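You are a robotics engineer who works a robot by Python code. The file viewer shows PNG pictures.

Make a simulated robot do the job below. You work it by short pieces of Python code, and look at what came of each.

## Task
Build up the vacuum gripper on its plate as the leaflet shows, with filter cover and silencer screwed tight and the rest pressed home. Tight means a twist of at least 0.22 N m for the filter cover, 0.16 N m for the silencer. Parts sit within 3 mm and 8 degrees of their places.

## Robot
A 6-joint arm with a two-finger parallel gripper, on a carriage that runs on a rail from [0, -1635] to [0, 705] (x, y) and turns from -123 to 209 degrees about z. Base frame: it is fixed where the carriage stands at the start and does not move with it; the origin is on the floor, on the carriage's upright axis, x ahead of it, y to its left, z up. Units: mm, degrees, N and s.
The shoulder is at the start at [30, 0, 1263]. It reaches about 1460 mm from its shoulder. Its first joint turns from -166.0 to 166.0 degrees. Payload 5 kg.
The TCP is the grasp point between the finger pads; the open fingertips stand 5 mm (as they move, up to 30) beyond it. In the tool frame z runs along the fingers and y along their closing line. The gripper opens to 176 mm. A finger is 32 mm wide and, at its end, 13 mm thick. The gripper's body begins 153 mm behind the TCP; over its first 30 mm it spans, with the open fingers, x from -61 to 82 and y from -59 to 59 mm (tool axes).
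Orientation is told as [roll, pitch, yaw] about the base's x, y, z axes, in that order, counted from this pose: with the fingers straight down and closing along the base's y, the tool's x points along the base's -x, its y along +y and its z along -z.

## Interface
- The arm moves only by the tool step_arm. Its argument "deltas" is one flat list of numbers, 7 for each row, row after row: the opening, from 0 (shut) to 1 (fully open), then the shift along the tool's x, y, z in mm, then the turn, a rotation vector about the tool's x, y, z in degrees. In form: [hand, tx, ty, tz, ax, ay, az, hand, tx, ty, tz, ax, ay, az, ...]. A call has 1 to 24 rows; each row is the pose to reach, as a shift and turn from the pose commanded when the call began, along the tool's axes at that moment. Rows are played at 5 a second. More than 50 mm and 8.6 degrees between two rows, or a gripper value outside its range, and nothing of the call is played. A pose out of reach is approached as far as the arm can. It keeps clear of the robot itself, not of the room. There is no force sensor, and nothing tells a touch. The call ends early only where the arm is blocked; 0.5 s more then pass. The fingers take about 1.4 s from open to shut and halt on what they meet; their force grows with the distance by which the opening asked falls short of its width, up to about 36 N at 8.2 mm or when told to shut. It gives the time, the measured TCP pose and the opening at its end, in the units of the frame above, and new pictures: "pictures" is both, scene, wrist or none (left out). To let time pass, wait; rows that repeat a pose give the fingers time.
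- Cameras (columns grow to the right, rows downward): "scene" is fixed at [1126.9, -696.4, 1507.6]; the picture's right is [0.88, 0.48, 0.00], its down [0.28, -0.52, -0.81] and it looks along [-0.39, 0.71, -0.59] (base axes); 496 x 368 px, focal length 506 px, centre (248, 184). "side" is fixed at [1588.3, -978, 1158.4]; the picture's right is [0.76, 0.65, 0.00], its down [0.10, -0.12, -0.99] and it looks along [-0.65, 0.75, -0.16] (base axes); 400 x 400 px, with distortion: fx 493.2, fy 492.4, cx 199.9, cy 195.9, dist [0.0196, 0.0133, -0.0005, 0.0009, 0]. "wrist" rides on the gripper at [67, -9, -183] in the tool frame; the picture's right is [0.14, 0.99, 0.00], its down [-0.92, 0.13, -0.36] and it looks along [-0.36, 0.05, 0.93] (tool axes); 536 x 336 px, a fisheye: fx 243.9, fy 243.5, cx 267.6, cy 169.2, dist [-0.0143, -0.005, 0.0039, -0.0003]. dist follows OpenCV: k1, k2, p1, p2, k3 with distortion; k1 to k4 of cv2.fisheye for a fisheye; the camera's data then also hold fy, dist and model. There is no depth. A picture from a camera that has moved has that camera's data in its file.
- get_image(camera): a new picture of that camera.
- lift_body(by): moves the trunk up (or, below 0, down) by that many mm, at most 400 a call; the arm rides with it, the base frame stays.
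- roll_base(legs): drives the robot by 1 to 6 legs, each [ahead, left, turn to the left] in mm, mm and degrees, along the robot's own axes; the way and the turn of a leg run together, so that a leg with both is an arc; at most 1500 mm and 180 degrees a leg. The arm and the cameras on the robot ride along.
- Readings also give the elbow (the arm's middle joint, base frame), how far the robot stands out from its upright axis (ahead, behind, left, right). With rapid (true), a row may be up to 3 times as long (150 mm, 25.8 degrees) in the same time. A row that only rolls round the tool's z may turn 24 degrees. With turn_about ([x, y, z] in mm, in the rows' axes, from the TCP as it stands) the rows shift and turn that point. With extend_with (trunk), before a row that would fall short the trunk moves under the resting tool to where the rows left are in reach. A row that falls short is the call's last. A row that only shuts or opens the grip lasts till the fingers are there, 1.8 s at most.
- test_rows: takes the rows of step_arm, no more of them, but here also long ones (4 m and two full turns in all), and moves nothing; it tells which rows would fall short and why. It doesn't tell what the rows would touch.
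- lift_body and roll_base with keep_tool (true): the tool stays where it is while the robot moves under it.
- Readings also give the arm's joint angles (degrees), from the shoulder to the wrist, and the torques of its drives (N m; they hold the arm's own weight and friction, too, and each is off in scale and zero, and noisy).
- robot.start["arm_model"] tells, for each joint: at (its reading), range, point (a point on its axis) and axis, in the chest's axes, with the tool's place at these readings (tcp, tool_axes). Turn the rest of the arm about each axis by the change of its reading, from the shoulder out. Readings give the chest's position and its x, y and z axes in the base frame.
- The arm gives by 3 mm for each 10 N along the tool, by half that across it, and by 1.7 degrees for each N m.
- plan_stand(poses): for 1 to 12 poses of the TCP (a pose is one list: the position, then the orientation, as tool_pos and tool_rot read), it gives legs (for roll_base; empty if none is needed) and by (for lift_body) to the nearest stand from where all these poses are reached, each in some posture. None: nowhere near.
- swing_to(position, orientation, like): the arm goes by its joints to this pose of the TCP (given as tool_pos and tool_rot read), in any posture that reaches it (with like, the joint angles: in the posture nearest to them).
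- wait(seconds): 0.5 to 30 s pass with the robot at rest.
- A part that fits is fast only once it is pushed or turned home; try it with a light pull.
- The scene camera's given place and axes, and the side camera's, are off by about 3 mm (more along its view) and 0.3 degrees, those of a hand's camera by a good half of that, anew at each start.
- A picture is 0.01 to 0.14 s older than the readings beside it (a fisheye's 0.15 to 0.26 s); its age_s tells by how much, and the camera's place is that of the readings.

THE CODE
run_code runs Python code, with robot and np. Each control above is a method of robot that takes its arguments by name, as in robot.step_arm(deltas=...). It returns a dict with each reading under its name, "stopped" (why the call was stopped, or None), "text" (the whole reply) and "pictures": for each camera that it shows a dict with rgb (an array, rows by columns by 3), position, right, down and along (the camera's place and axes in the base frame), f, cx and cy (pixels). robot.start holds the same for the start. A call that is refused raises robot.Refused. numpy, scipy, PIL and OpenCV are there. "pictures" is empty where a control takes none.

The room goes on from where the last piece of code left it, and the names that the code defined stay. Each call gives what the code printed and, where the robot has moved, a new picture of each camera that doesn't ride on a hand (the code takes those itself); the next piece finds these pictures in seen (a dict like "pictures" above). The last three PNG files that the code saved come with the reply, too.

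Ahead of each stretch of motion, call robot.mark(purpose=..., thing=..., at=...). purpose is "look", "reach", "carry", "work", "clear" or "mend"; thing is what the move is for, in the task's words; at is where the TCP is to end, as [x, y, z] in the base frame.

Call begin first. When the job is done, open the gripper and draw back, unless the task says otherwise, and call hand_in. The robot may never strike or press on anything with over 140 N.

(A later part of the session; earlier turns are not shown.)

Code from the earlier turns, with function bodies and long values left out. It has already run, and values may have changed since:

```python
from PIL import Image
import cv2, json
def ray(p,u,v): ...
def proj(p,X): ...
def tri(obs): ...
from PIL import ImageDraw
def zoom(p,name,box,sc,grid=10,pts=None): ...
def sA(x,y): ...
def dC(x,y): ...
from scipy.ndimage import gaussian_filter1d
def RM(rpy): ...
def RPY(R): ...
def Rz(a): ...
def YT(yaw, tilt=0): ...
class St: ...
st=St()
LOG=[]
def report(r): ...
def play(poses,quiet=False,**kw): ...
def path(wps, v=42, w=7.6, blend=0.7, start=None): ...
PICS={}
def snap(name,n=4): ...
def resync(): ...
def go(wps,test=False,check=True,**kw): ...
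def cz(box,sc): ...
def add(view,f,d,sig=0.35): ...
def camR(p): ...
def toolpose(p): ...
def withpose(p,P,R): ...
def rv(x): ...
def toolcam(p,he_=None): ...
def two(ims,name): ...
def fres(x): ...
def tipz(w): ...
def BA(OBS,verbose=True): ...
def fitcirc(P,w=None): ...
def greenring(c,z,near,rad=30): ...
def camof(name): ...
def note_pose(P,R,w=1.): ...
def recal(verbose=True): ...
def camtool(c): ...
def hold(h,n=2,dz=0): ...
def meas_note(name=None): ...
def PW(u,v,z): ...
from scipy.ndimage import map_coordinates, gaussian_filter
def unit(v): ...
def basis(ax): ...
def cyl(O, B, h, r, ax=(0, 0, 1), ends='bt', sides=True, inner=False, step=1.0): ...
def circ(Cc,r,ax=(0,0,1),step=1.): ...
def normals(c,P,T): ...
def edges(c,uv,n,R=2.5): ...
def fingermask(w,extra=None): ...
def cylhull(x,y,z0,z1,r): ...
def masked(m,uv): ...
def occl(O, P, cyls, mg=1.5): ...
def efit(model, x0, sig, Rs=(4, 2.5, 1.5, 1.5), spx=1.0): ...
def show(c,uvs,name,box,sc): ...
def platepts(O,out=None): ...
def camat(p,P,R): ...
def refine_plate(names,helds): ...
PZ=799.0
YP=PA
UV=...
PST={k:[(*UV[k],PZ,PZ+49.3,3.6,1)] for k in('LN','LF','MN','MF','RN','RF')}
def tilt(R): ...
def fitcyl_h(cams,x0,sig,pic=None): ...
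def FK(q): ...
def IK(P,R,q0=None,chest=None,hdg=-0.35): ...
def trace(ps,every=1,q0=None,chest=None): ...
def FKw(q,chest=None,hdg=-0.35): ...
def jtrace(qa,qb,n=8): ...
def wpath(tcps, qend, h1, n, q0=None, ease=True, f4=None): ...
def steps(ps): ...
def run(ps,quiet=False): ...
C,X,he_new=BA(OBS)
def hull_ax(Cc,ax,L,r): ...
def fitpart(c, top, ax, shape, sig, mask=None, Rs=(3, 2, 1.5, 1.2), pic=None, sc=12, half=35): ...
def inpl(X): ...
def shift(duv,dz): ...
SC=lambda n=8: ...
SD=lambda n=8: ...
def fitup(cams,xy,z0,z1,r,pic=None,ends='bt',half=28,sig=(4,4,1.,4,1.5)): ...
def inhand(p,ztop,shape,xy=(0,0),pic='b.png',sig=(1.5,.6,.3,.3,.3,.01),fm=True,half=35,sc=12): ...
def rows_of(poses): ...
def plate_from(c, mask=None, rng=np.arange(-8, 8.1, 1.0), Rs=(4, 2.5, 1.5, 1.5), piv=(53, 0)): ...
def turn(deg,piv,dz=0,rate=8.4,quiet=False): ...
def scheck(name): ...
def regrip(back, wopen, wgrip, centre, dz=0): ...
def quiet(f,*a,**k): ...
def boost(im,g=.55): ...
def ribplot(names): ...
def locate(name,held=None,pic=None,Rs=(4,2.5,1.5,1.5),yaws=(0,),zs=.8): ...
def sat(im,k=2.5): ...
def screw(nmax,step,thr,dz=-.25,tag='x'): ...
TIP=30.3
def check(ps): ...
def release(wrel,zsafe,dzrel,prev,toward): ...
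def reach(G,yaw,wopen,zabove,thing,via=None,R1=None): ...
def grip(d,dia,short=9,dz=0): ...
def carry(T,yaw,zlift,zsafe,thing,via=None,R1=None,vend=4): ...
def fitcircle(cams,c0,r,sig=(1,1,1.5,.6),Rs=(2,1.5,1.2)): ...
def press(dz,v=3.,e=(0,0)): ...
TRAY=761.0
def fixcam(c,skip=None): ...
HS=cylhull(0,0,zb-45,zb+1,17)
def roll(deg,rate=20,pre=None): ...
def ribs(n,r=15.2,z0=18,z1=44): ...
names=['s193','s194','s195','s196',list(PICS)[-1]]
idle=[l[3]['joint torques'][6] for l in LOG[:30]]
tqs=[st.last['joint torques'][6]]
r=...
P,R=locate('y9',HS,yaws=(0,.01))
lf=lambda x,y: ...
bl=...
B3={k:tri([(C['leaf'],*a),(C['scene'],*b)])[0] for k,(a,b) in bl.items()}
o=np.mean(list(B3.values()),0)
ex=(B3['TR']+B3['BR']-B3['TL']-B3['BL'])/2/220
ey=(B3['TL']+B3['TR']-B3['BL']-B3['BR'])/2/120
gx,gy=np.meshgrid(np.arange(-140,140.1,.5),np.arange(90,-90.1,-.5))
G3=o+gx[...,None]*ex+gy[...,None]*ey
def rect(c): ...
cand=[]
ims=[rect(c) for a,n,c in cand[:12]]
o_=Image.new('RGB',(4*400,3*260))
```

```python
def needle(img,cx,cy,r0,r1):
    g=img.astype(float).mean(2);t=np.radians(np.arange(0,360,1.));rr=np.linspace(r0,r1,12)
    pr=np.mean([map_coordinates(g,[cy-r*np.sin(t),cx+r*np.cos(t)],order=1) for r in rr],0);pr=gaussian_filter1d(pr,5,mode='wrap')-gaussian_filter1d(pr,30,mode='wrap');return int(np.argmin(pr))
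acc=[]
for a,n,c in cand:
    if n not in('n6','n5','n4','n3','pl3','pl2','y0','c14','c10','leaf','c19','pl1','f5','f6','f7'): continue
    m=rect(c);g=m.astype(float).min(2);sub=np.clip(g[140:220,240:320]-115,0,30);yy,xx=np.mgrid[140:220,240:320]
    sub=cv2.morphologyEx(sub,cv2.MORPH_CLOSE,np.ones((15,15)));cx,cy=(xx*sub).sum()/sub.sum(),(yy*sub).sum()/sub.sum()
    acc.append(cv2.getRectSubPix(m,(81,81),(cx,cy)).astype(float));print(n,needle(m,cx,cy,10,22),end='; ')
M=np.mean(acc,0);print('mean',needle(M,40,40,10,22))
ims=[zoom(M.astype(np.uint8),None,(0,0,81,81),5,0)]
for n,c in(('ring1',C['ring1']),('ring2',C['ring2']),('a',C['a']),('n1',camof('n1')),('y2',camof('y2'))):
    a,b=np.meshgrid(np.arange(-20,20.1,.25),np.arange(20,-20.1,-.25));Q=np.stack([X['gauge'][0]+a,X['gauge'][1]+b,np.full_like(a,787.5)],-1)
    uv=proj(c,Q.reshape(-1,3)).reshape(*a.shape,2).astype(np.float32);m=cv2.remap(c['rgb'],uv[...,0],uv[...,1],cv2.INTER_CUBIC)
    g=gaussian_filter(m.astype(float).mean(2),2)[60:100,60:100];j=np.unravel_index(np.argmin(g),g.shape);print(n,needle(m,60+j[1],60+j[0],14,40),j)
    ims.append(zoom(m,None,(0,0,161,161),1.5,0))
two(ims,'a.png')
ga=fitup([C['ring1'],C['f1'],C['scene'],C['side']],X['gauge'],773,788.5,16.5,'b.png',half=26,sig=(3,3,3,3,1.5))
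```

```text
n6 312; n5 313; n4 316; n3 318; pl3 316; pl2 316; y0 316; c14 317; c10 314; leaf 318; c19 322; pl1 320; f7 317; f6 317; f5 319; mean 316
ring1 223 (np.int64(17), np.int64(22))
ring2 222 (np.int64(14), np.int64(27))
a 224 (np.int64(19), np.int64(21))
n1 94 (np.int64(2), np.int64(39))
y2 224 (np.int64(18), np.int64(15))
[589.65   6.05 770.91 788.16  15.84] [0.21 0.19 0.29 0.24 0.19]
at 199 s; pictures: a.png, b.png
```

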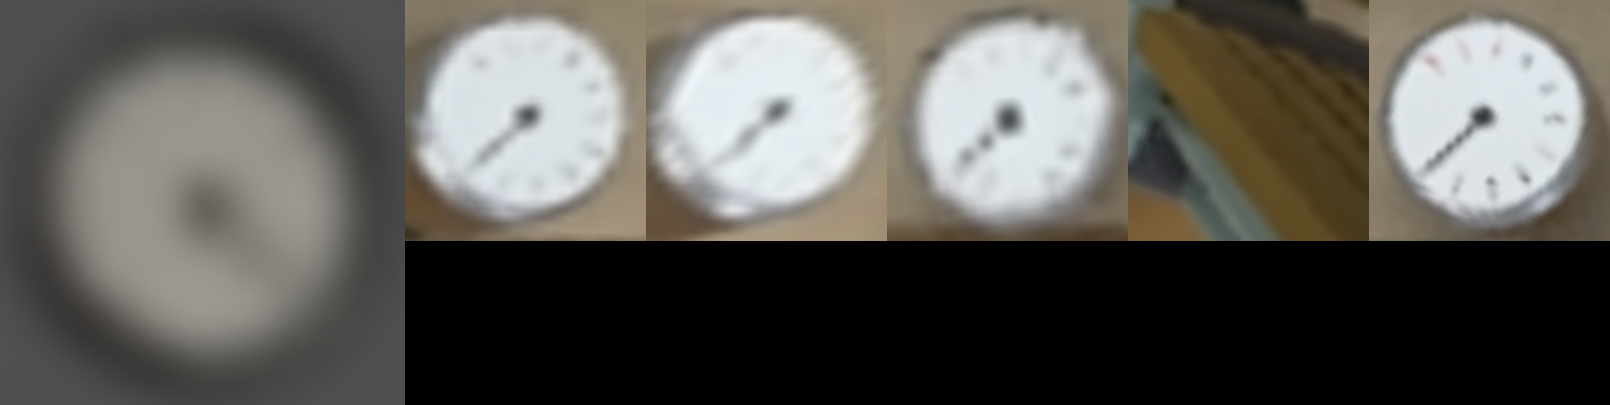

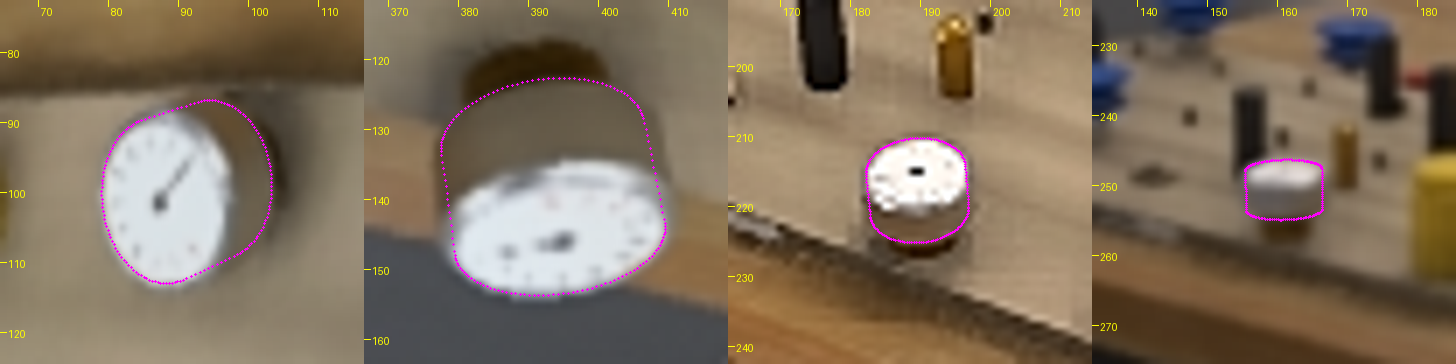

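```python
PST['sb']=[(*UV['sb'],PZ,PZ+42.5,15.2,0)]
Gg=[589.6,5.8,775.5+TIP]
st.R=Rz(0)@st.R
release(43,897,0.6,'silencer',Gg)
p=snap('g0',4);locate('g0');note_pose(*p['loc'],2);recal()
reach(Gg,88.5,50,850,'gauge',via=[((740,70,895),YT(-5),46/176)])
p=snap('g1',6);meas_note('g1');recal()
GAU=[('cyl',-16,0,16.5,'bt',True),('circ',-.5,1.5)]
Pg=toolpose(p)[0];print(Pg)
top,ax=inhand(p,Pg[2]-789,GAU,sig=(2.5,2.5,.3,.3,.3,.01),half=32,sc=12);print(top)
```

```text
t 200.8 pos [874.3 140.6 896.1] d [-0.5  0.4 -0.9] drot [-0.07  0.21 -0.  ] w 43.1 stop None 
  q [18.8, 44.9, 0.0, 82.0, -0.2, 53.1, 78.8] tq [-0.81, -66.48, 1.64, -18.1, -0.47, 0.14, 0.31] chest 1048.0
g0 fix [-0.35  0.24 -0.08 -0.02  0.    0.01] sd [0.25 0.21 0.38] tool in plate axes [-58.64  -4.59 896.44] rms 0.3 n 369
recal [-0.16  0.15 -0.16 -0.02  0.02  0.01]
t 207.9 pos [590.2   4.5 805.6] d [ 0.6 -1.3 -0.2] drot [ 0.  -0.  -0.2] w 49.5 stop None 
  q [37.2, 38.4, 0.0, 112.6, 0.0, 29.0, -125.9] tq [-1.55, -53.51, 0.88, -11.65, -0.5, 0.21, 0.45] chest 1048.0
recal [ 0.03 -0.26  0.   -0.   -0.   -0.  ]
[589.81408781   4.11236137 805.83113517]
part shift [-1.05 -0.19  0.06 -0.01 -0.07  0.   -1.01] sd [0.17 0.11 0.3  0.29 0.3  0.01]
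[-1.04925763 -0.18983465 16.89213151]
at 208 s; pictures: scene, side, b.png
```

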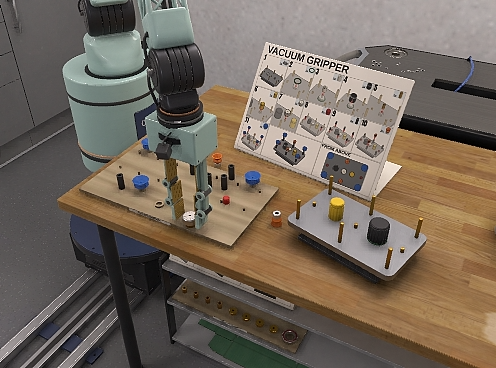

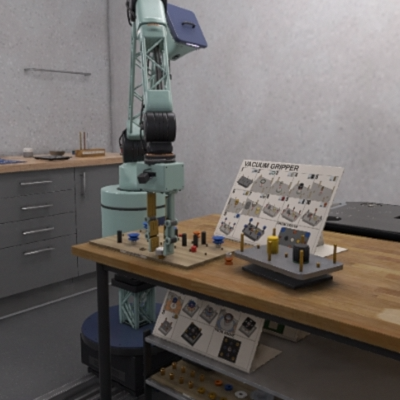

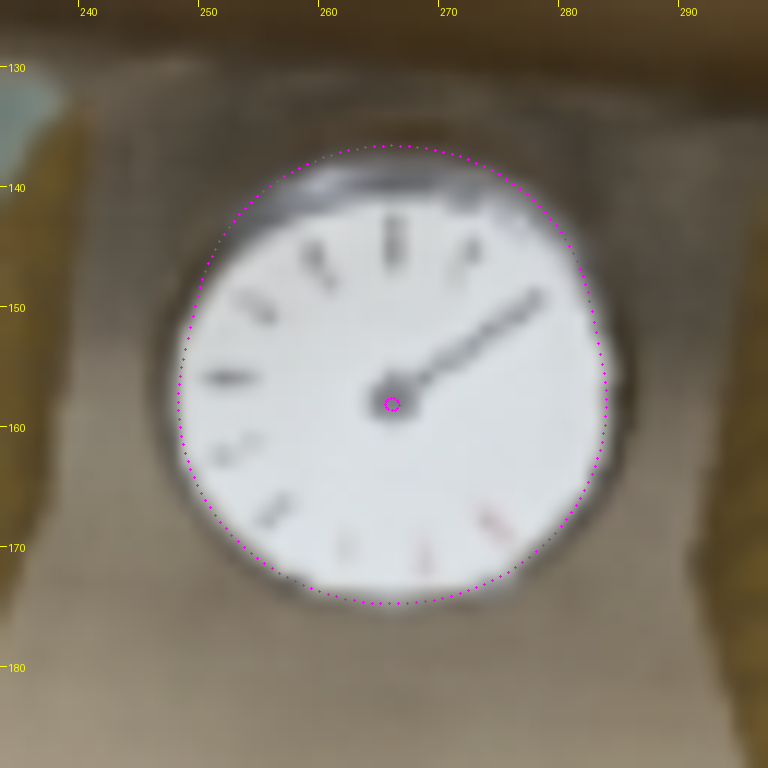

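```python
grip([-1.0,0],34,9)
p=snap('g2',6);Pg=toolpose(p)[0];zb=Pg[2]-TRAY;print(Pg,zb)
def hub(p,z,guess=(0,0),rad=3.2):
    tc=toolcam(p);u0,v0=proj(tc,[*guess,z]);g=p['rgb'].astype(float).mean(2)
    for i in range(4):
        vv,uu=np.mgrid[int(v0)-6:int(v0)+8,int(u0)-6:int(u0)+8];s_=g[vv,uu];k=np.hypot(uu-u0,vv-v0)<rad
        w=np.clip((np.percentile(s_,80)+s_[k].min())/2-s_,0,None)*k;u0,v0=(uu*w).sum()/w.sum(),(vv*w).sum()/w.sum()
    o,d=ray(tc,u0,v0);return o+d*(z-o[2])/d[2]
h=hub(p,zb-28);print(h);bot=np.array([h[0],.1,zb])
T=PW(0,0,813)-YT(YP)@bot
carry(T,YP,850,912,'gauge',via=[((660,35,908),YT(55),None)])
p=snap('g3',8);HG=cylhull(0,0,zb-30,zb-10,18.5)
P,R=locate('g3',HG,'a.png');h=hub(p,zb-28);bot=np.array([h[0],h[1],zb]);print(bot,inpl(P+R@bot))
zoom(p,'b.png',(235,120,300,185),12);
```

```text
t 209.5 pos [589.    5.  806.3] d [-0.7 -1.5  0.5] drot [ 0.   0.  -0.2] w 35.9 stop None 
  q [37.1, 38.4, 0.0, 112.8, 0.0, 28.8, -125.8] tq [-1.96, -53.41, 1.16, -11.01, -0.48, 0.2, 0.35] chest 1048.0
[589.23606324   5.23927857 805.77455139] 44.774551389053954
[ 0.31232134  0.14626306 16.77455139]
t 214.5 pos [933.3 130.  856.8] d [ 1.3 -0.8 -1. ] drot [0.05 0.19 0.05] w 35.9 stop None 
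  q [18.2, 51.7, 0.0, 72.2, -0.1, 56.2, -4.4] tq [-1.78, -71.99, 1.41, -18.79, -0.43, 0.07, 0.63] chest 1048.0
g3 fix [0.15 0.72 0.88 0.02 0.02 0.02] sd [0.16 0.19 0.29] tool in plate axes [  1.16  -0.09 857.94] rms 0.32 n 257
[ 0.24968722  0.16910873 44.77455139] [  0.73   0.   813.17]
at 214 s; pictures: scene, side, a.png, b.png
```

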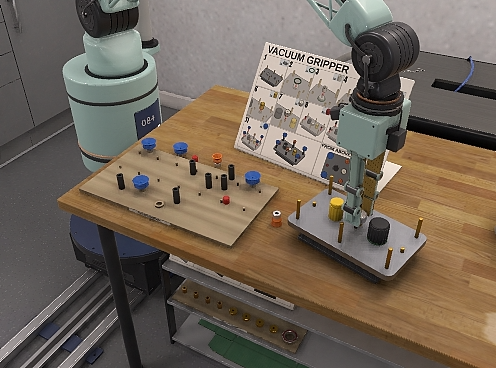

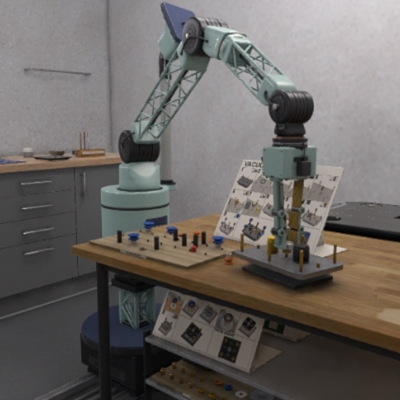

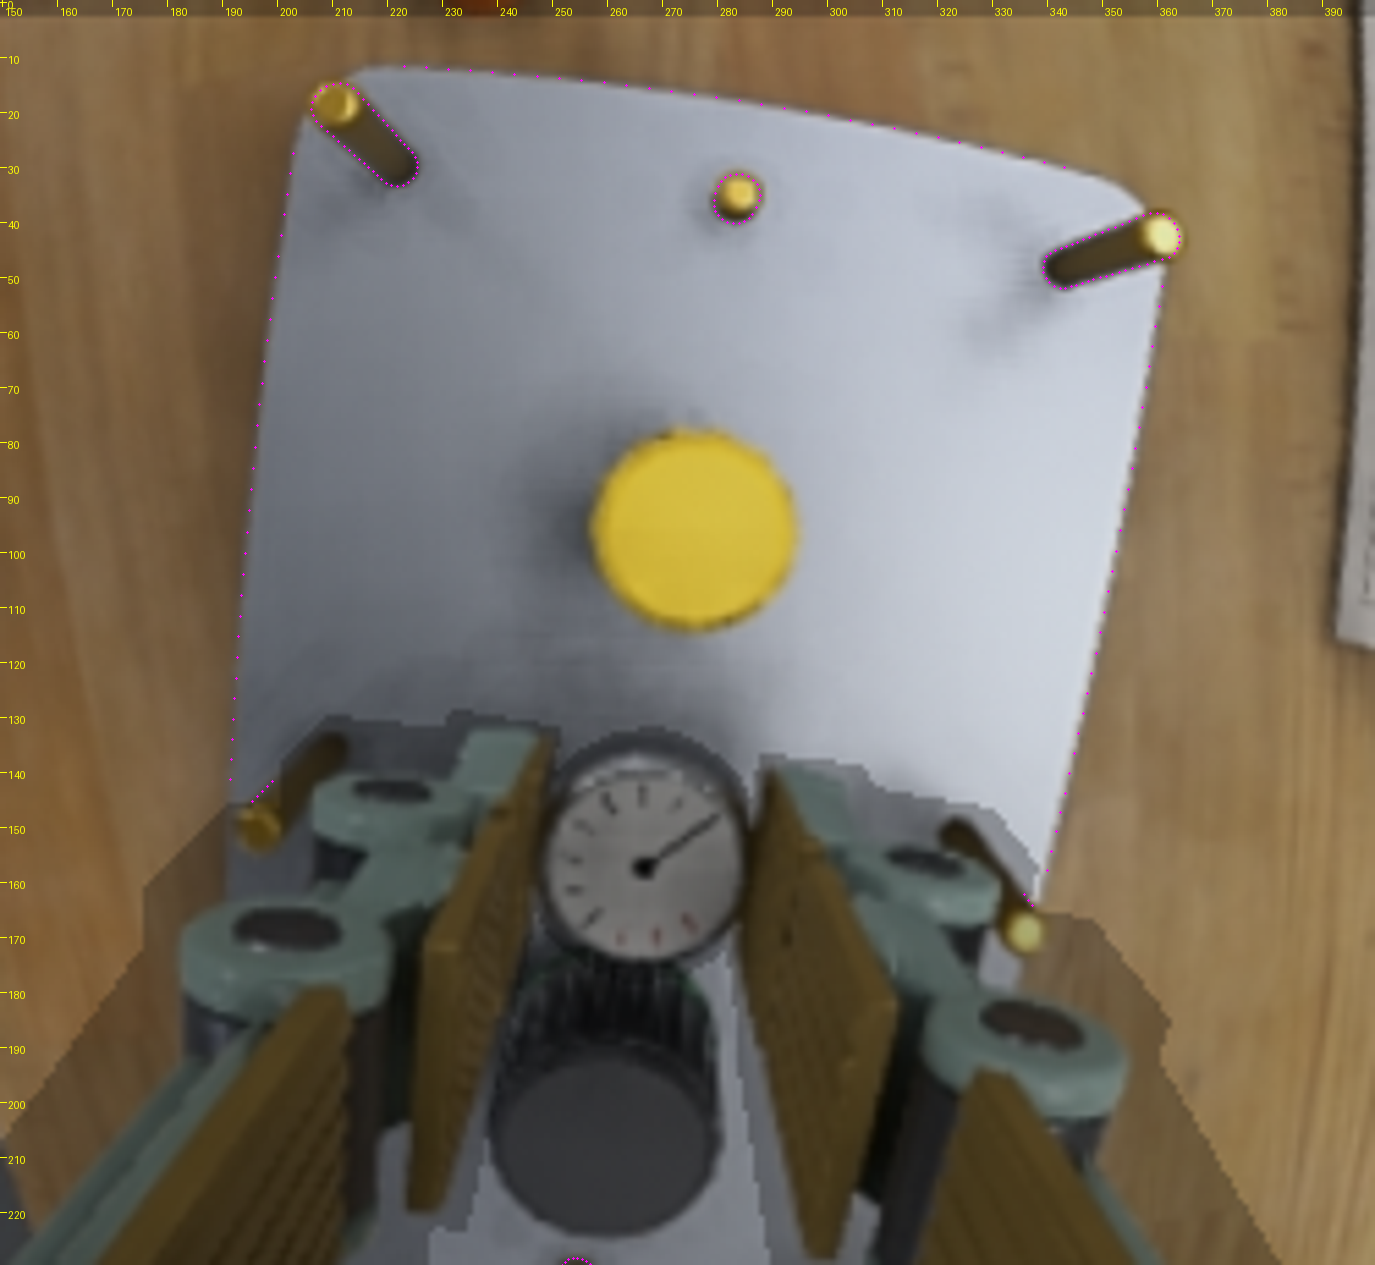

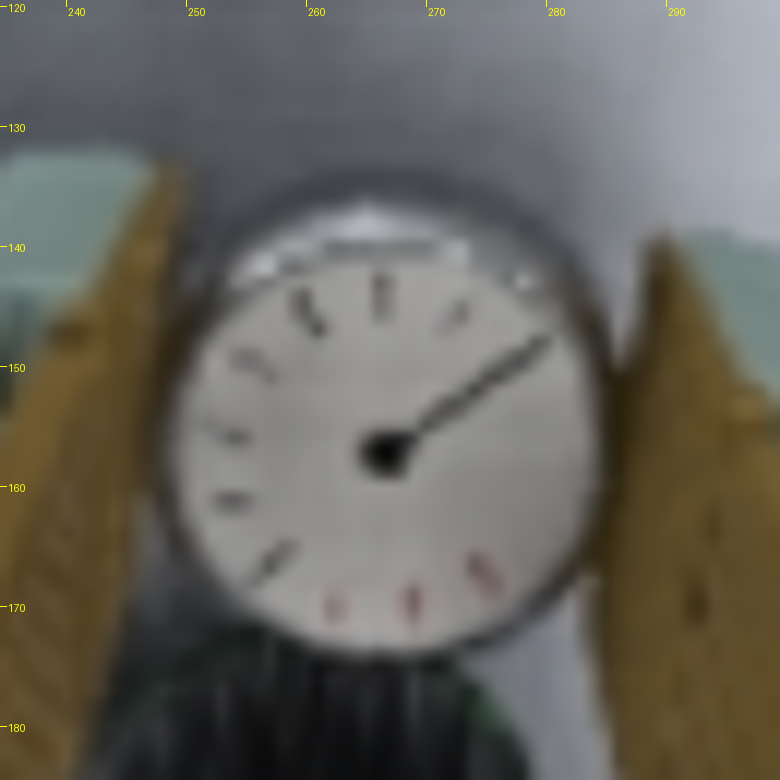

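```python
b=inpl(P+R@bot);e=-b[:2]
robot.mark(purpose='work',thing='gauge',at=list(PW(0,0,PZ+zb)))
go([(shift(e*.85,-2.5),None,None,2.5),(shift(e*.85,-10),None,None,3)],blend=.4)
p=snap('g4',6);P,R=locate('g4',HG,zs=1.2);h=hub(p,zb-28);print(h,inpl(P+R@bot),'cmd',st.p[2]-zb)
```

```text
t 215.8 pos [931.3 131.1 848.7] d [-0.1  0.2  0.9] drot [0.05 0.19 0.05] w 35.9 stop None 
  q [18.2, 51.9, 0.0, 72.9, -0.1, 55.3, -4.4] tq [-1.47, -71.6, 1.73, -17.83, -0.45, 0.39, 0.52] chest 1048.0
g4 fix [ 0.4   0.17 -0.01  0.   -0.03  0.06] sd [0.15 0.18 0.27] tool in plate axes [ -0.17   0.01 849.14] rms 0.32 n 255
[ 0.2547236   0.17236071 16.77455139] [ -0.54   0.15 804.37] cmd 803.0000000000003
at 216 s; pictures: scene, side
```

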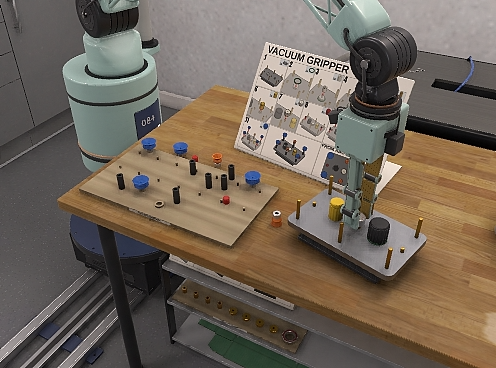

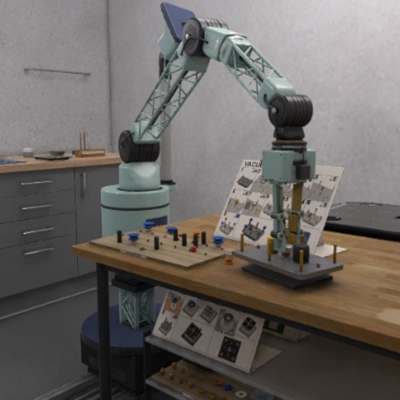

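```python
press(12,3,(.25,0))
p=snap('g5',6);P,R=locate('g5',HG,zs=1.2);h=hub(p,zb-28);print(h,inpl(P+R@bot),'cmd',st.p[2]-zb)
```

```text
t 216.8 pos [932.2 130.5 844.7] d [ 0.5 -0.4  8.9] drot [0.05 0.19 0.05] w 35.9 stop None 
  q [18.2, 52.3, 0.0, 72.7, -0.1, 55.1, -4.3] tq [-3.7, -56.03, 2.34, -13.96, 0.12, -1.3, 0.42] chest 1047.4
g5 fix [ 0.35  0.45 -0.83  0.03  0.05  0.04] sd [0.14 0.17 0.28] tool in plate axes [  0.13   0.06 843.88] rms 0.35 n 253
[ 0.2444119   0.16211421 16.77455139] [ -0.29   0.13 799.11] cmd 791.0000000000003
at 217 s; pictures: scene, side
```

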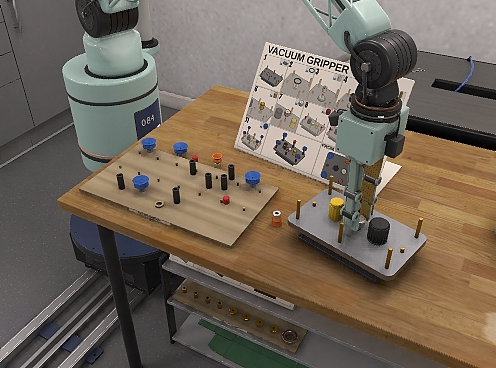

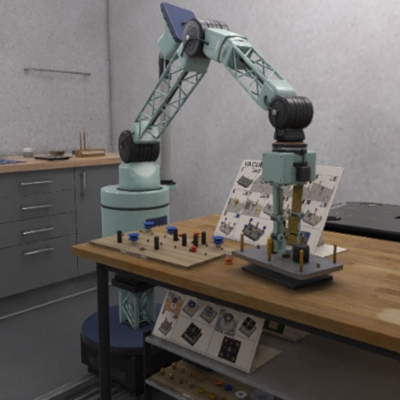

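```python
r1=fitup([C['ring1'],C['f1'],C['a'],C['scene']],X['red1'],760,775.5,7.3,'a.png',half=20)
r2=fitup([C['ring1'],C['leaf'],C['a']],X['red2'],750,764.5,7.3,'b.png',half=20,sig=(3,3,.3,1,.5))
def topview(c,z,x0,x1,y0,y1,res=.25):
    a,b=np.meshgrid(np.arange(x0,x1,res),np.arange(y1,y0,-res));Q=np.stack([a,b,np.full_like(a,z)],-1)
    uv=proj(c,Q.reshape(-1,3)).reshape(*a.shape,2).astype(np.float32);im=Image.fromarray(cv2.remap(c['rgb'],uv[...,0],uv[...,1],cv2.INTER_CUBIC));d=ImageDraw.Draw(im)
    for x in range(int(np.ceil(x0/20)*20),x1,20): d.line([((x-x0)/res,0),((x-x0)/res,8)],fill='yellow');d.text(((x-x0)/res+2,8),str(x),fill='yellow')
    for y in range(int(np.ceil(y0/20)*20),y1,20): d.line([(0,(y1-y)/res),(8,(y1-y)/res)],fill='yellow');d.text((10,(y1-y)/res-4),str(y),fill='yellow')
    return im
o_=Image.new('RGB',(1500,1000))
o_.paste(topview(C['ring1'],760.3,280,655,20,290,.25),(0,0));o_.save('c.png')
```

```text
[619.91 114.28 761.28 775.89   7.63] [0.2  0.14 0.32 0.33 0.14]
[445.   243.15 750.   764.59   7.46] [0.25 0.3  0.28 0.53 0.19]
at 217 s; pictures: a.png, b.png, c.png
```

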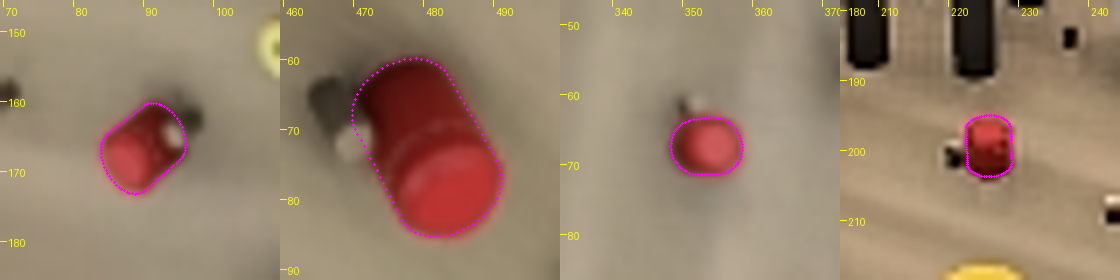

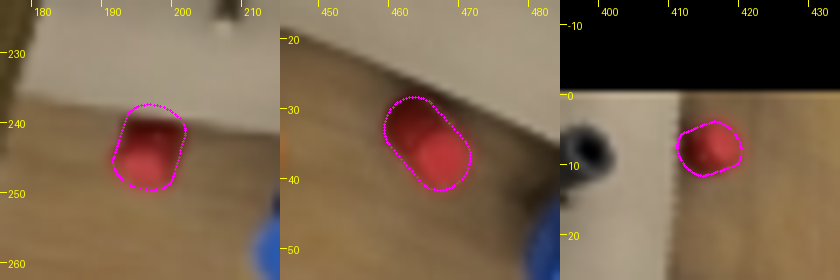

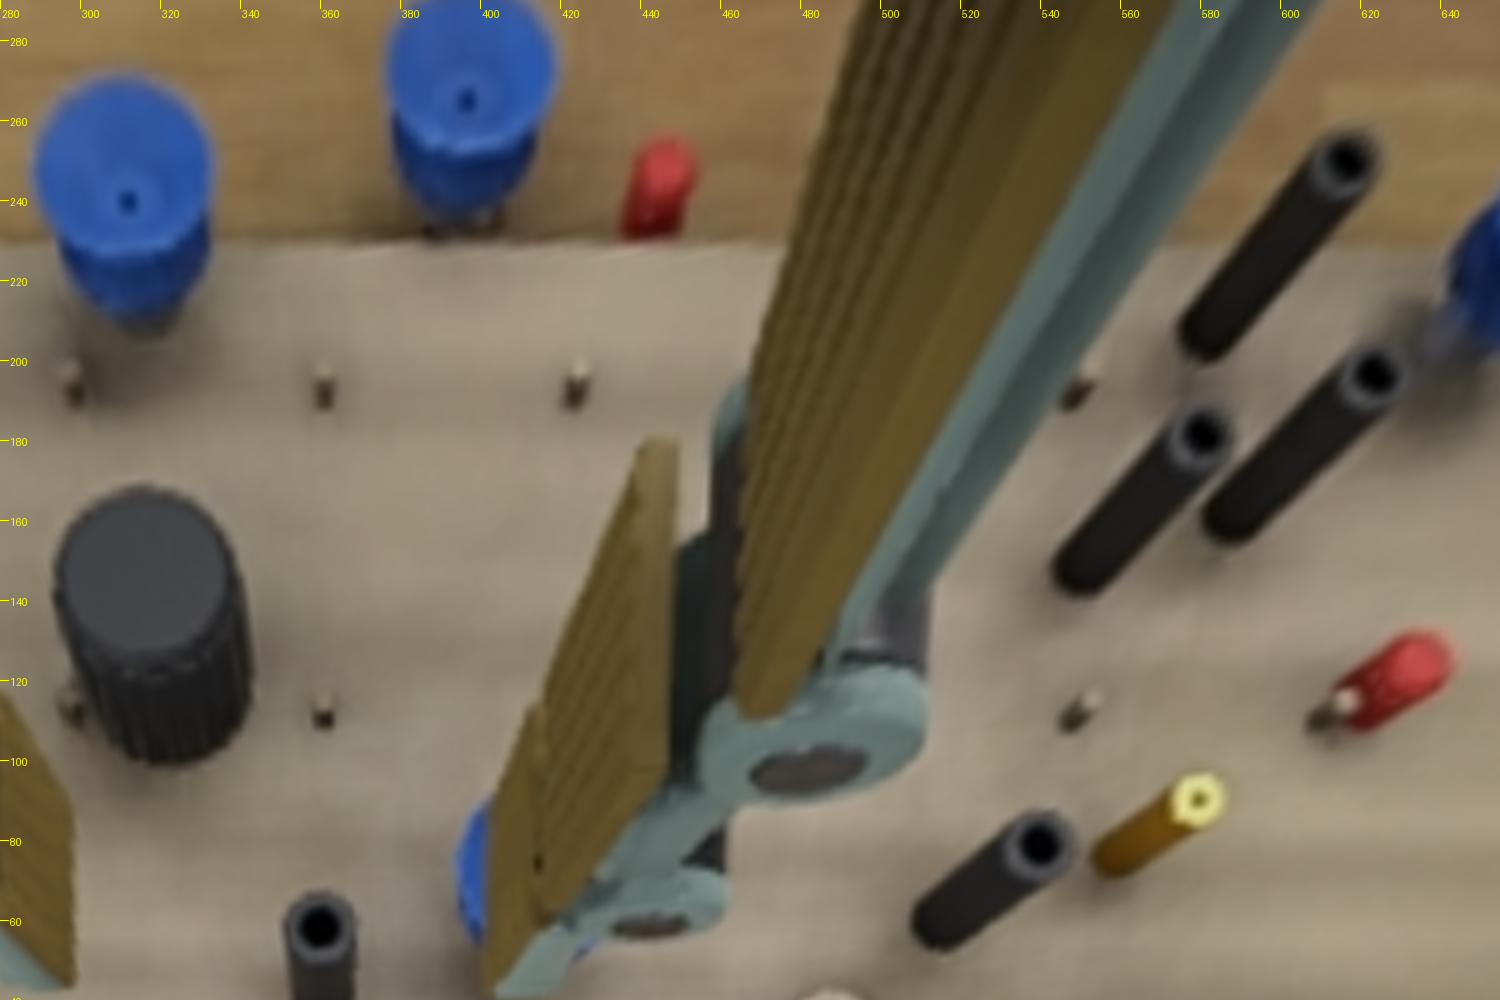

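```python
tc=toolcam(PICS['ring3']);f=cz((190,100),7)
for nm,xy,z in(('k1 L outer',(22,325),-10),('k1 R outer',(1080,440),-10),('k1 L hub',(125,293),-10),('k1 R hub',(987,408),-10),('tip L outer',(238,222),30),('tip R outer',(878,312),30)):
    o,d=ray(tc,*f(*xy));q=o+d*(z-o[2])/d[2];print(nm,q.round(1),'beyond pad',round(abs(q[1])-27.6,1))
def fitrim(cams,c0,r,sig=(3,3,3,1.5)): 
    x,sd=fitcircle(cams,c0,r,sig,(3,2,1.5,1.2));print(x.round(2),sd.round(2));return x
rims={}
rims['b3']=fitrim([C['f1'],C['scene']],[410.4,57.5,792],20)
rims['b4']=fitrim([C['a'],C['scene'],C['ring1']],[642.7,204.5,792],20)
rims['b1']=fitrim([C['ring1'],C['scene']],[317,212,792],20)
rims['b2']=fitrim([C['ring1'],C['scene'],C['leaf']],[395.2,248.6,782],20)
rims['o2']=fitrim([C['a'],C['scene'],C['leaf']],[510,254,782],12)
ims=[]
for k,c in(('b3',C['f1']),('b2',C['leaf']),('o2',C['leaf']),('b4',C['side'])):
    x=rims[k];u,v=proj(c,x[:3]-[0,0,10]).astype(int);h=38 if k=='b3' else 20 if k!='b4' else 12
    ims.append(show(c,proj(c,circ(x[:3],x[3],step=2)[0]),None,(u-h,v-h,u+h,v+h),200/h))
two(ims,'a.png')
```

```text
k1 L outer [ 10.6 -58.3 -10. ] beyond pad 30.7
k1 R outer [ 13.7  59.1 -10. ] beyond pad 31.5
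k1 L hub [ 15.6 -46.9 -10. ] beyond pad 19.3
k1 R hub [ 15.8  47.4 -10. ] beyond pad 19.8
tip L outer [ 15.  -41.4  30. ] beyond pad 13.8
tip R outer [14.7 42.7 30. ] beyond pad 15.1
[410.71  57.76 792.58  20.02] [0.16 0.3  0.29 0.11]
[643.23 204.75 791.35  19.68] [0.26 0.36 0.35 0.18]
[316.74 213.07 792.22  19.58] [0.34 0.76 0.65 0.19]
[395.2  248.23 781.03  19.87] [0.3  0.35 0.34 0.17]
[509.2  254.37 778.47  11.92] [0.55 0.5  0.76 0.18]
at 217 s; pictures: a.png
```

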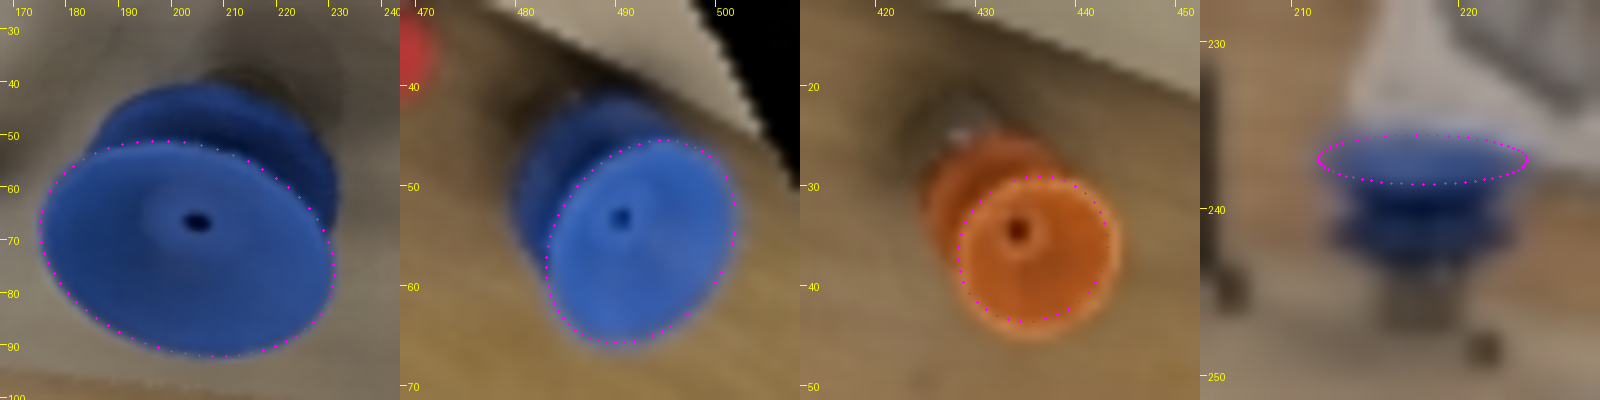

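```python
PST['nC']=[(0,0,PZ,PZ+12,11,0),(0,0,PZ+12,PZ+28.5,17.5,0)]
Gr=[619.9,114.9,767.5+TIP]
release(43,897,8,'gauge',Gr)
p=snap('r0',4);locate('r0');note_pose(*p['loc'],2);recal()
reach(Gr,30,26,852,'red cap')
p=snap('r1',6);meas_note('r1');recal()
RED=[('cyl',-15,-.7,7.5,'bt',True)]
Pg=toolpose(p)[0];print(Pg)
top,ax=inhand(p,Pg[2]-776.5,RED,sig=(2.5,2.5,.3,.3,.3,.01),half=25,sc=14);print(top)
```

```text
t 218.7 pos [925.8 131.2 896.4] d [ 2.1  0.7 -0.6] drot [0.02 0.1  0.05] w 42.6 stop None 
  q [18.3, 49.2, 0.0, 72.5, -0.1, 58.3, -4.4] tq [-2.03, -71.04, 1.73, -18.81, -0.57, 0.25, 0.32] chest 1047.0
r0 fix [ 0.57  0.38 -0.19  0.01  0.04  0.03] sd [0.23 0.23 0.34] tool in plate axes [ -6.13  -1.11 896.59] rms 0.3 n 256
recal [ 0.3   0.18 -0.14 -0.01  0.03  0.01]
t 221.9 pos [619.8 113.8 797.5] d [-0.1 -1.1 -0.3] drot [-0.09 -0.05 -0.2 ] w 26.1 stop None 
  q [28.1, 37.3, 0.0, 117.5, -0.1, 25.2, -58.2] tq [-1.29, -50.7, 0.85, -10.58, -0.33, 0.05, 0.58] chest 1047.0
recal [ 0.   -0.1   0.14 -0.02  0.   -0.02]
[619.90350843 114.22055476 798.72563522]
part shift [-0.23 -0.07 -0.01 -0.01  0.01 -0.    0.37] sd [0.18 0.14 0.3  0.3  0.3  0.01]
[-0.22915833 -0.06586848 22.21573605]
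at 222 s; pictures: scene, side, b.png
```

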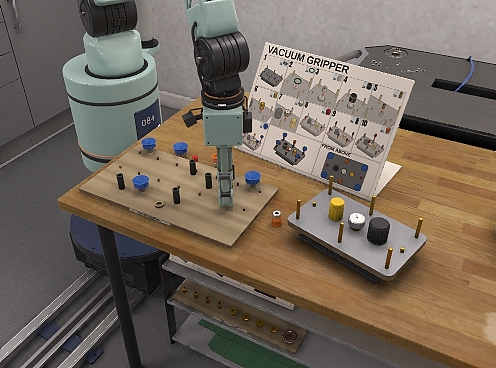

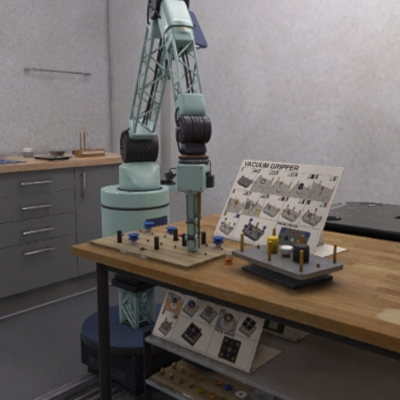

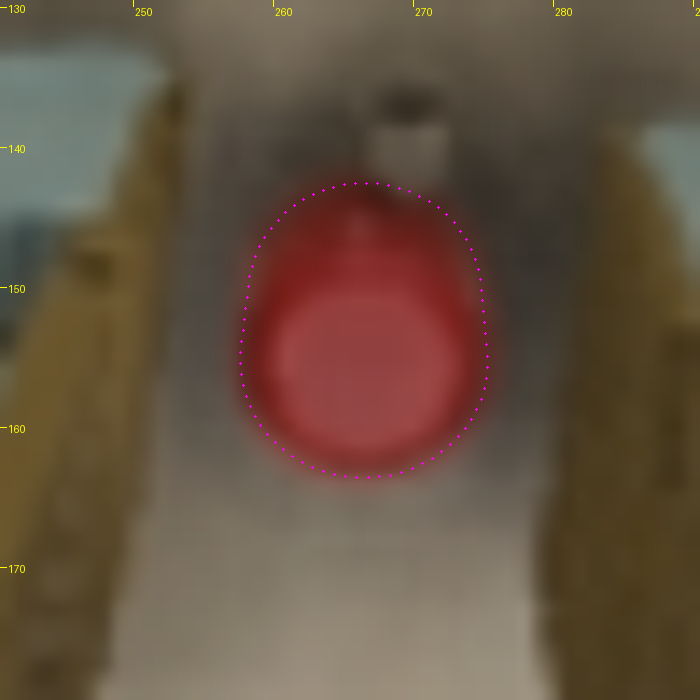

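```python
def gz(p): return .5*(toolpose(p)[0][2]+st.p[2])
grip([0,0],15.5,9)
p=snap('r2',6);zb=gz(p)-TRAY;print(zb)
RED=[('cyl',-15.3,-1.5,7.8,'bt',True),('circ',0,5.8)]
top,ax=inhand(p,zb-15.3,RED,sig=(2.5,1,.3,.3,.5,.01),pic=None);bot=top-15.3*ax;bot[1]=0.1;print(bot)
T=PW(*UV['nR'],812.7)-YT(YP)@bot
carry(T,YP,845,905,'red cap',via=[((690,112,902),YT(15),None)])
p=snap('r3',8);HR=cylhull(bot[0],0,zb-17,zb+1,9)
P,R=locate('r3',HR,'a.png');top,ax=inhand(p,zb-15.3,RED,xy=bot[:2],sig=(2.5,1,.3,.3,.5,.01),half=25,sc=14);bot=top-15.3*ax;print(bot,inpl(P+R@bot))
```

```text
t 223.3 pos [619.9 113.8 797.2] d [-0.  -1.  -0.7] drot [-0.07 -0.05 -0.18] w 15.8 stop None 
  q [28.1, 37.3, 0.0, 117.5, -0.1, 25.2, -58.2] tq [-0.71, -52.59, 1.1, -10.88, -0.38, 0.2, 0.35] chest 1047.0
37.18602009942606
part shift [-0.5   0.18 -0.01  0.    0.07 -0.   -0.02] sd [0.18 0.14 0.3  0.3  0.48 0.01]
[-0.48172046  0.1        37.17706074]
t 227.6 pos [1037.9  103.7  850.4] d [-0.2 -0.1  0.5] drot [ 0.07 -0.12 -0.15] w 15.8 stop None 
  q [17.8, 63.6, 0.0, 45.6, 0.0, 70.8, -3.8] tq [-1.99, -78.94, 1.06, -20.26, -0.64, 0.27, 0.5] chest 1047.0
r3 fix [1.22 0.24 1.18 0.02 0.03 0.05] sd [0.14 0.15 0.35] tool in plate axes [110.47  -0.1  851.41] rms 0.33 n 226
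part shift [-0.35 -0.57 -0.01 -0.01  0.07  0.    0.7 ] sd [0.21 0.25 0.3  0.3  0.5  0.01]
[-0.81016342 -0.46757595 37.17232495] [111.26  -0.57 814.24]
at 228 s; pictures: scene, side, a.png, b.png
```

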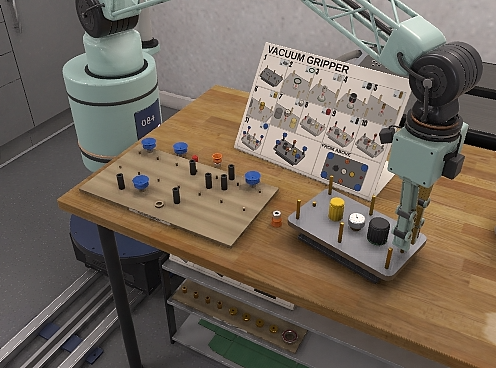

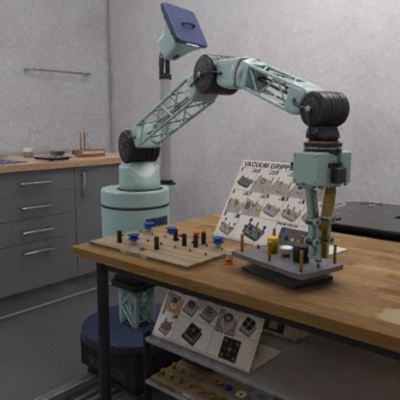

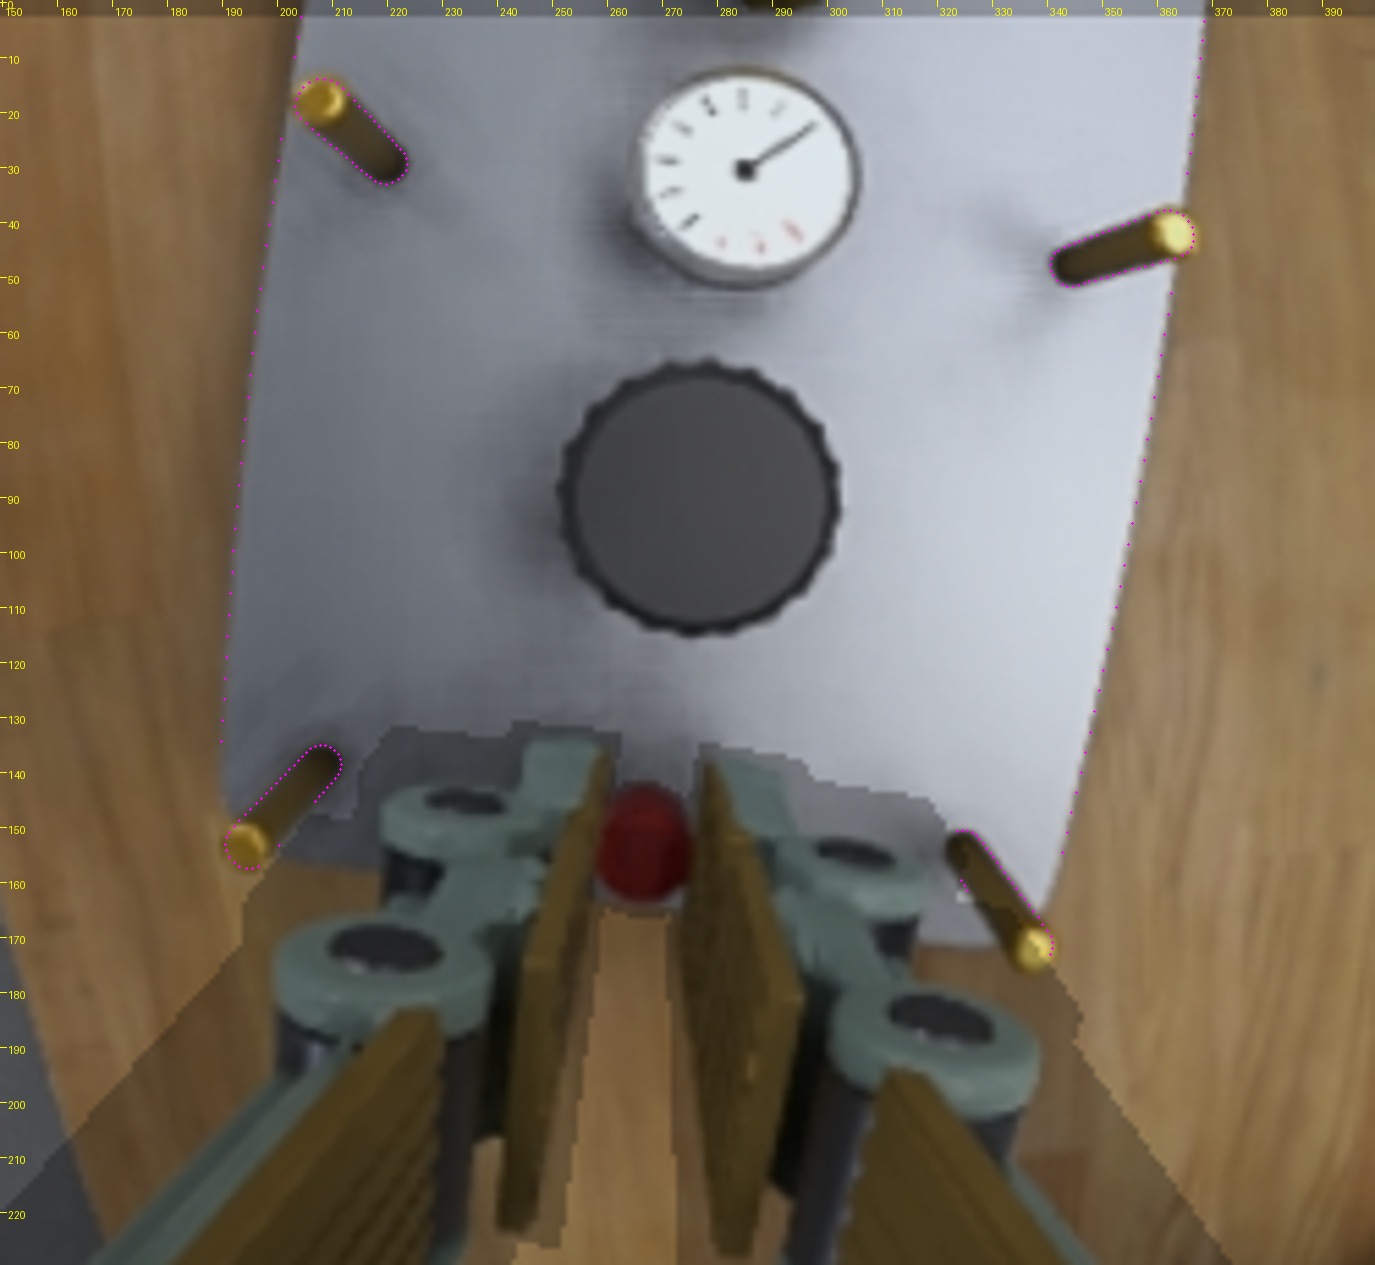

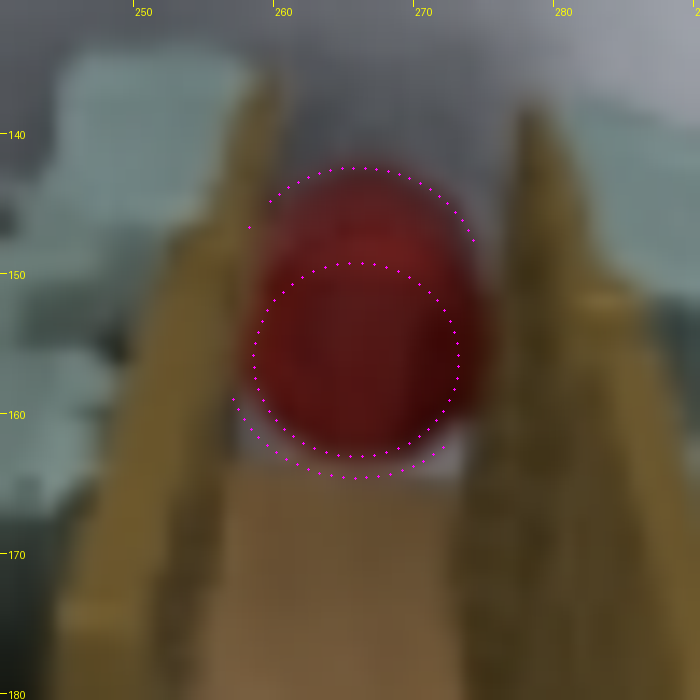

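```python
RED=[('cyl',-15.3,-.9,7.8,'bt',True)]
for n in('r2','r3'):
    top,ax=inhand(PICS[n],zb-15.3,RED,xy=(-.2,.1),sig=(2.5,.2,.3,.1,.2,.01),half=25,sc=14)
bot=top-15.3*ax;b=inpl(P+R@bot);print(bot,b)
def seat(key,b,zentry,zhome,name,held,thing,over=7.5,bias=.3):
    # slide on until 5 mm past the entry, check, then press home
    e=np.array(UV[key])-b[:2]+[bias,0];assert np.abs(e).max()<2.5,e
    robot.mark(purpose='work',thing=thing,at=list(map(float,shift(e,zhome-b[2]))))
    d1=b[2]-(zentry-5);z0=st.p[2]
    go([(shift(e*.9,-2.2),None,None,2.2),(shift(e*.9,-d1),None,None,3)],blend=.4)
    p=snap(name+'a',5);P,R=locate(name+'a',held,zs=1.2);b1=inpl(P+R@bot);print('  part at',b1,'aim',round(zentry-5,1))
    if b1[2]>zentry-1.8: print('  NOT ENTERED');return False
    rest=(zentry-5)-zhome
    if rest>12: go([(shift((0,0),-(rest-4)),None,None,8)],blend=.4);rest=4
    press(rest+over,3)
    p=snap(name+'b',5);P,R=locate(name+'b',held,zs=1.2);b2=inpl(P+R@bot);print('  part at',b2,'home',zhome);return b2[2]<zhome+1.8
print(seat('nR',b,808.7,799,'r4',HR,'red cap'))
top,ax=inhand(PICS['r4b'],zb-15.3,RED,xy=(-.2,.1),sig=(2.5,.2,.3,.1,.2,.01),half=25,sc=14)
```

```text
part shift [-0.05  0.01 -0.   -0.    0.   -0.    0.09] sd [0.21 0.16 0.3  0.1  0.2  0.01]
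part shift [ 0.18 -0.02  0.    0.   -0.    0.   -0.09] sd [0.17 0.15 0.3  0.1  0.2  0.01]
[-0.01779049  0.07536058 37.19081365] [110.47  -0.03 814.22]
t 228.9 pos [1037.9  104.7  840.9] d [-0.2  0.8  1.5] drot [-0.05 -0.19 -0.15] w 15.8 stop None 
  q [17.7, 63.9, 0.0, 46.2, -0.1, 69.8, -3.7] tq [-3.31, -79.15, 1.73, -19.92, 0.13, 0.53, 0.44] chest 1047.0
r4a fix [ 1.14  0.35  0.97  0.02  0.04 -0.01] sd [0.12 0.14 0.37] tool in plate axes [110.27   0.37 842.35] rms 0.35 n 228
  part at [110.32   0.38 805.16] aim 803.7
t 230.2 pos [1037.9  102.9  836.1] d [-0.2 -1.   8.9] drot [-0.17 -0.27 -0.15] w 15.8 stop None 
  q [17.8, 64.1, 0.0, 46.5, -0.1, 69.2, -3.7] tq [-4.46, -63.18, 0.62, -12.71, 0.45, 0.7, 0.41] chest 1047.4
r4b fix [ 0.55  0.46 -0.09 -0.01  0.03  0.01] sd [0.12 0.13 0.34] tool in plate axes [110.24   0.04 836.19] rms 0.33 n 235
  part at [110.41   0.03 799.  ] home 799
True
part shift [ 0.12  0.02 -0.   -0.    0.    0.   -0.04] sd [0.2  0.17 0.3  0.1  0.2  0.01]
at 230 s; pictures: scene, side, b.png
```

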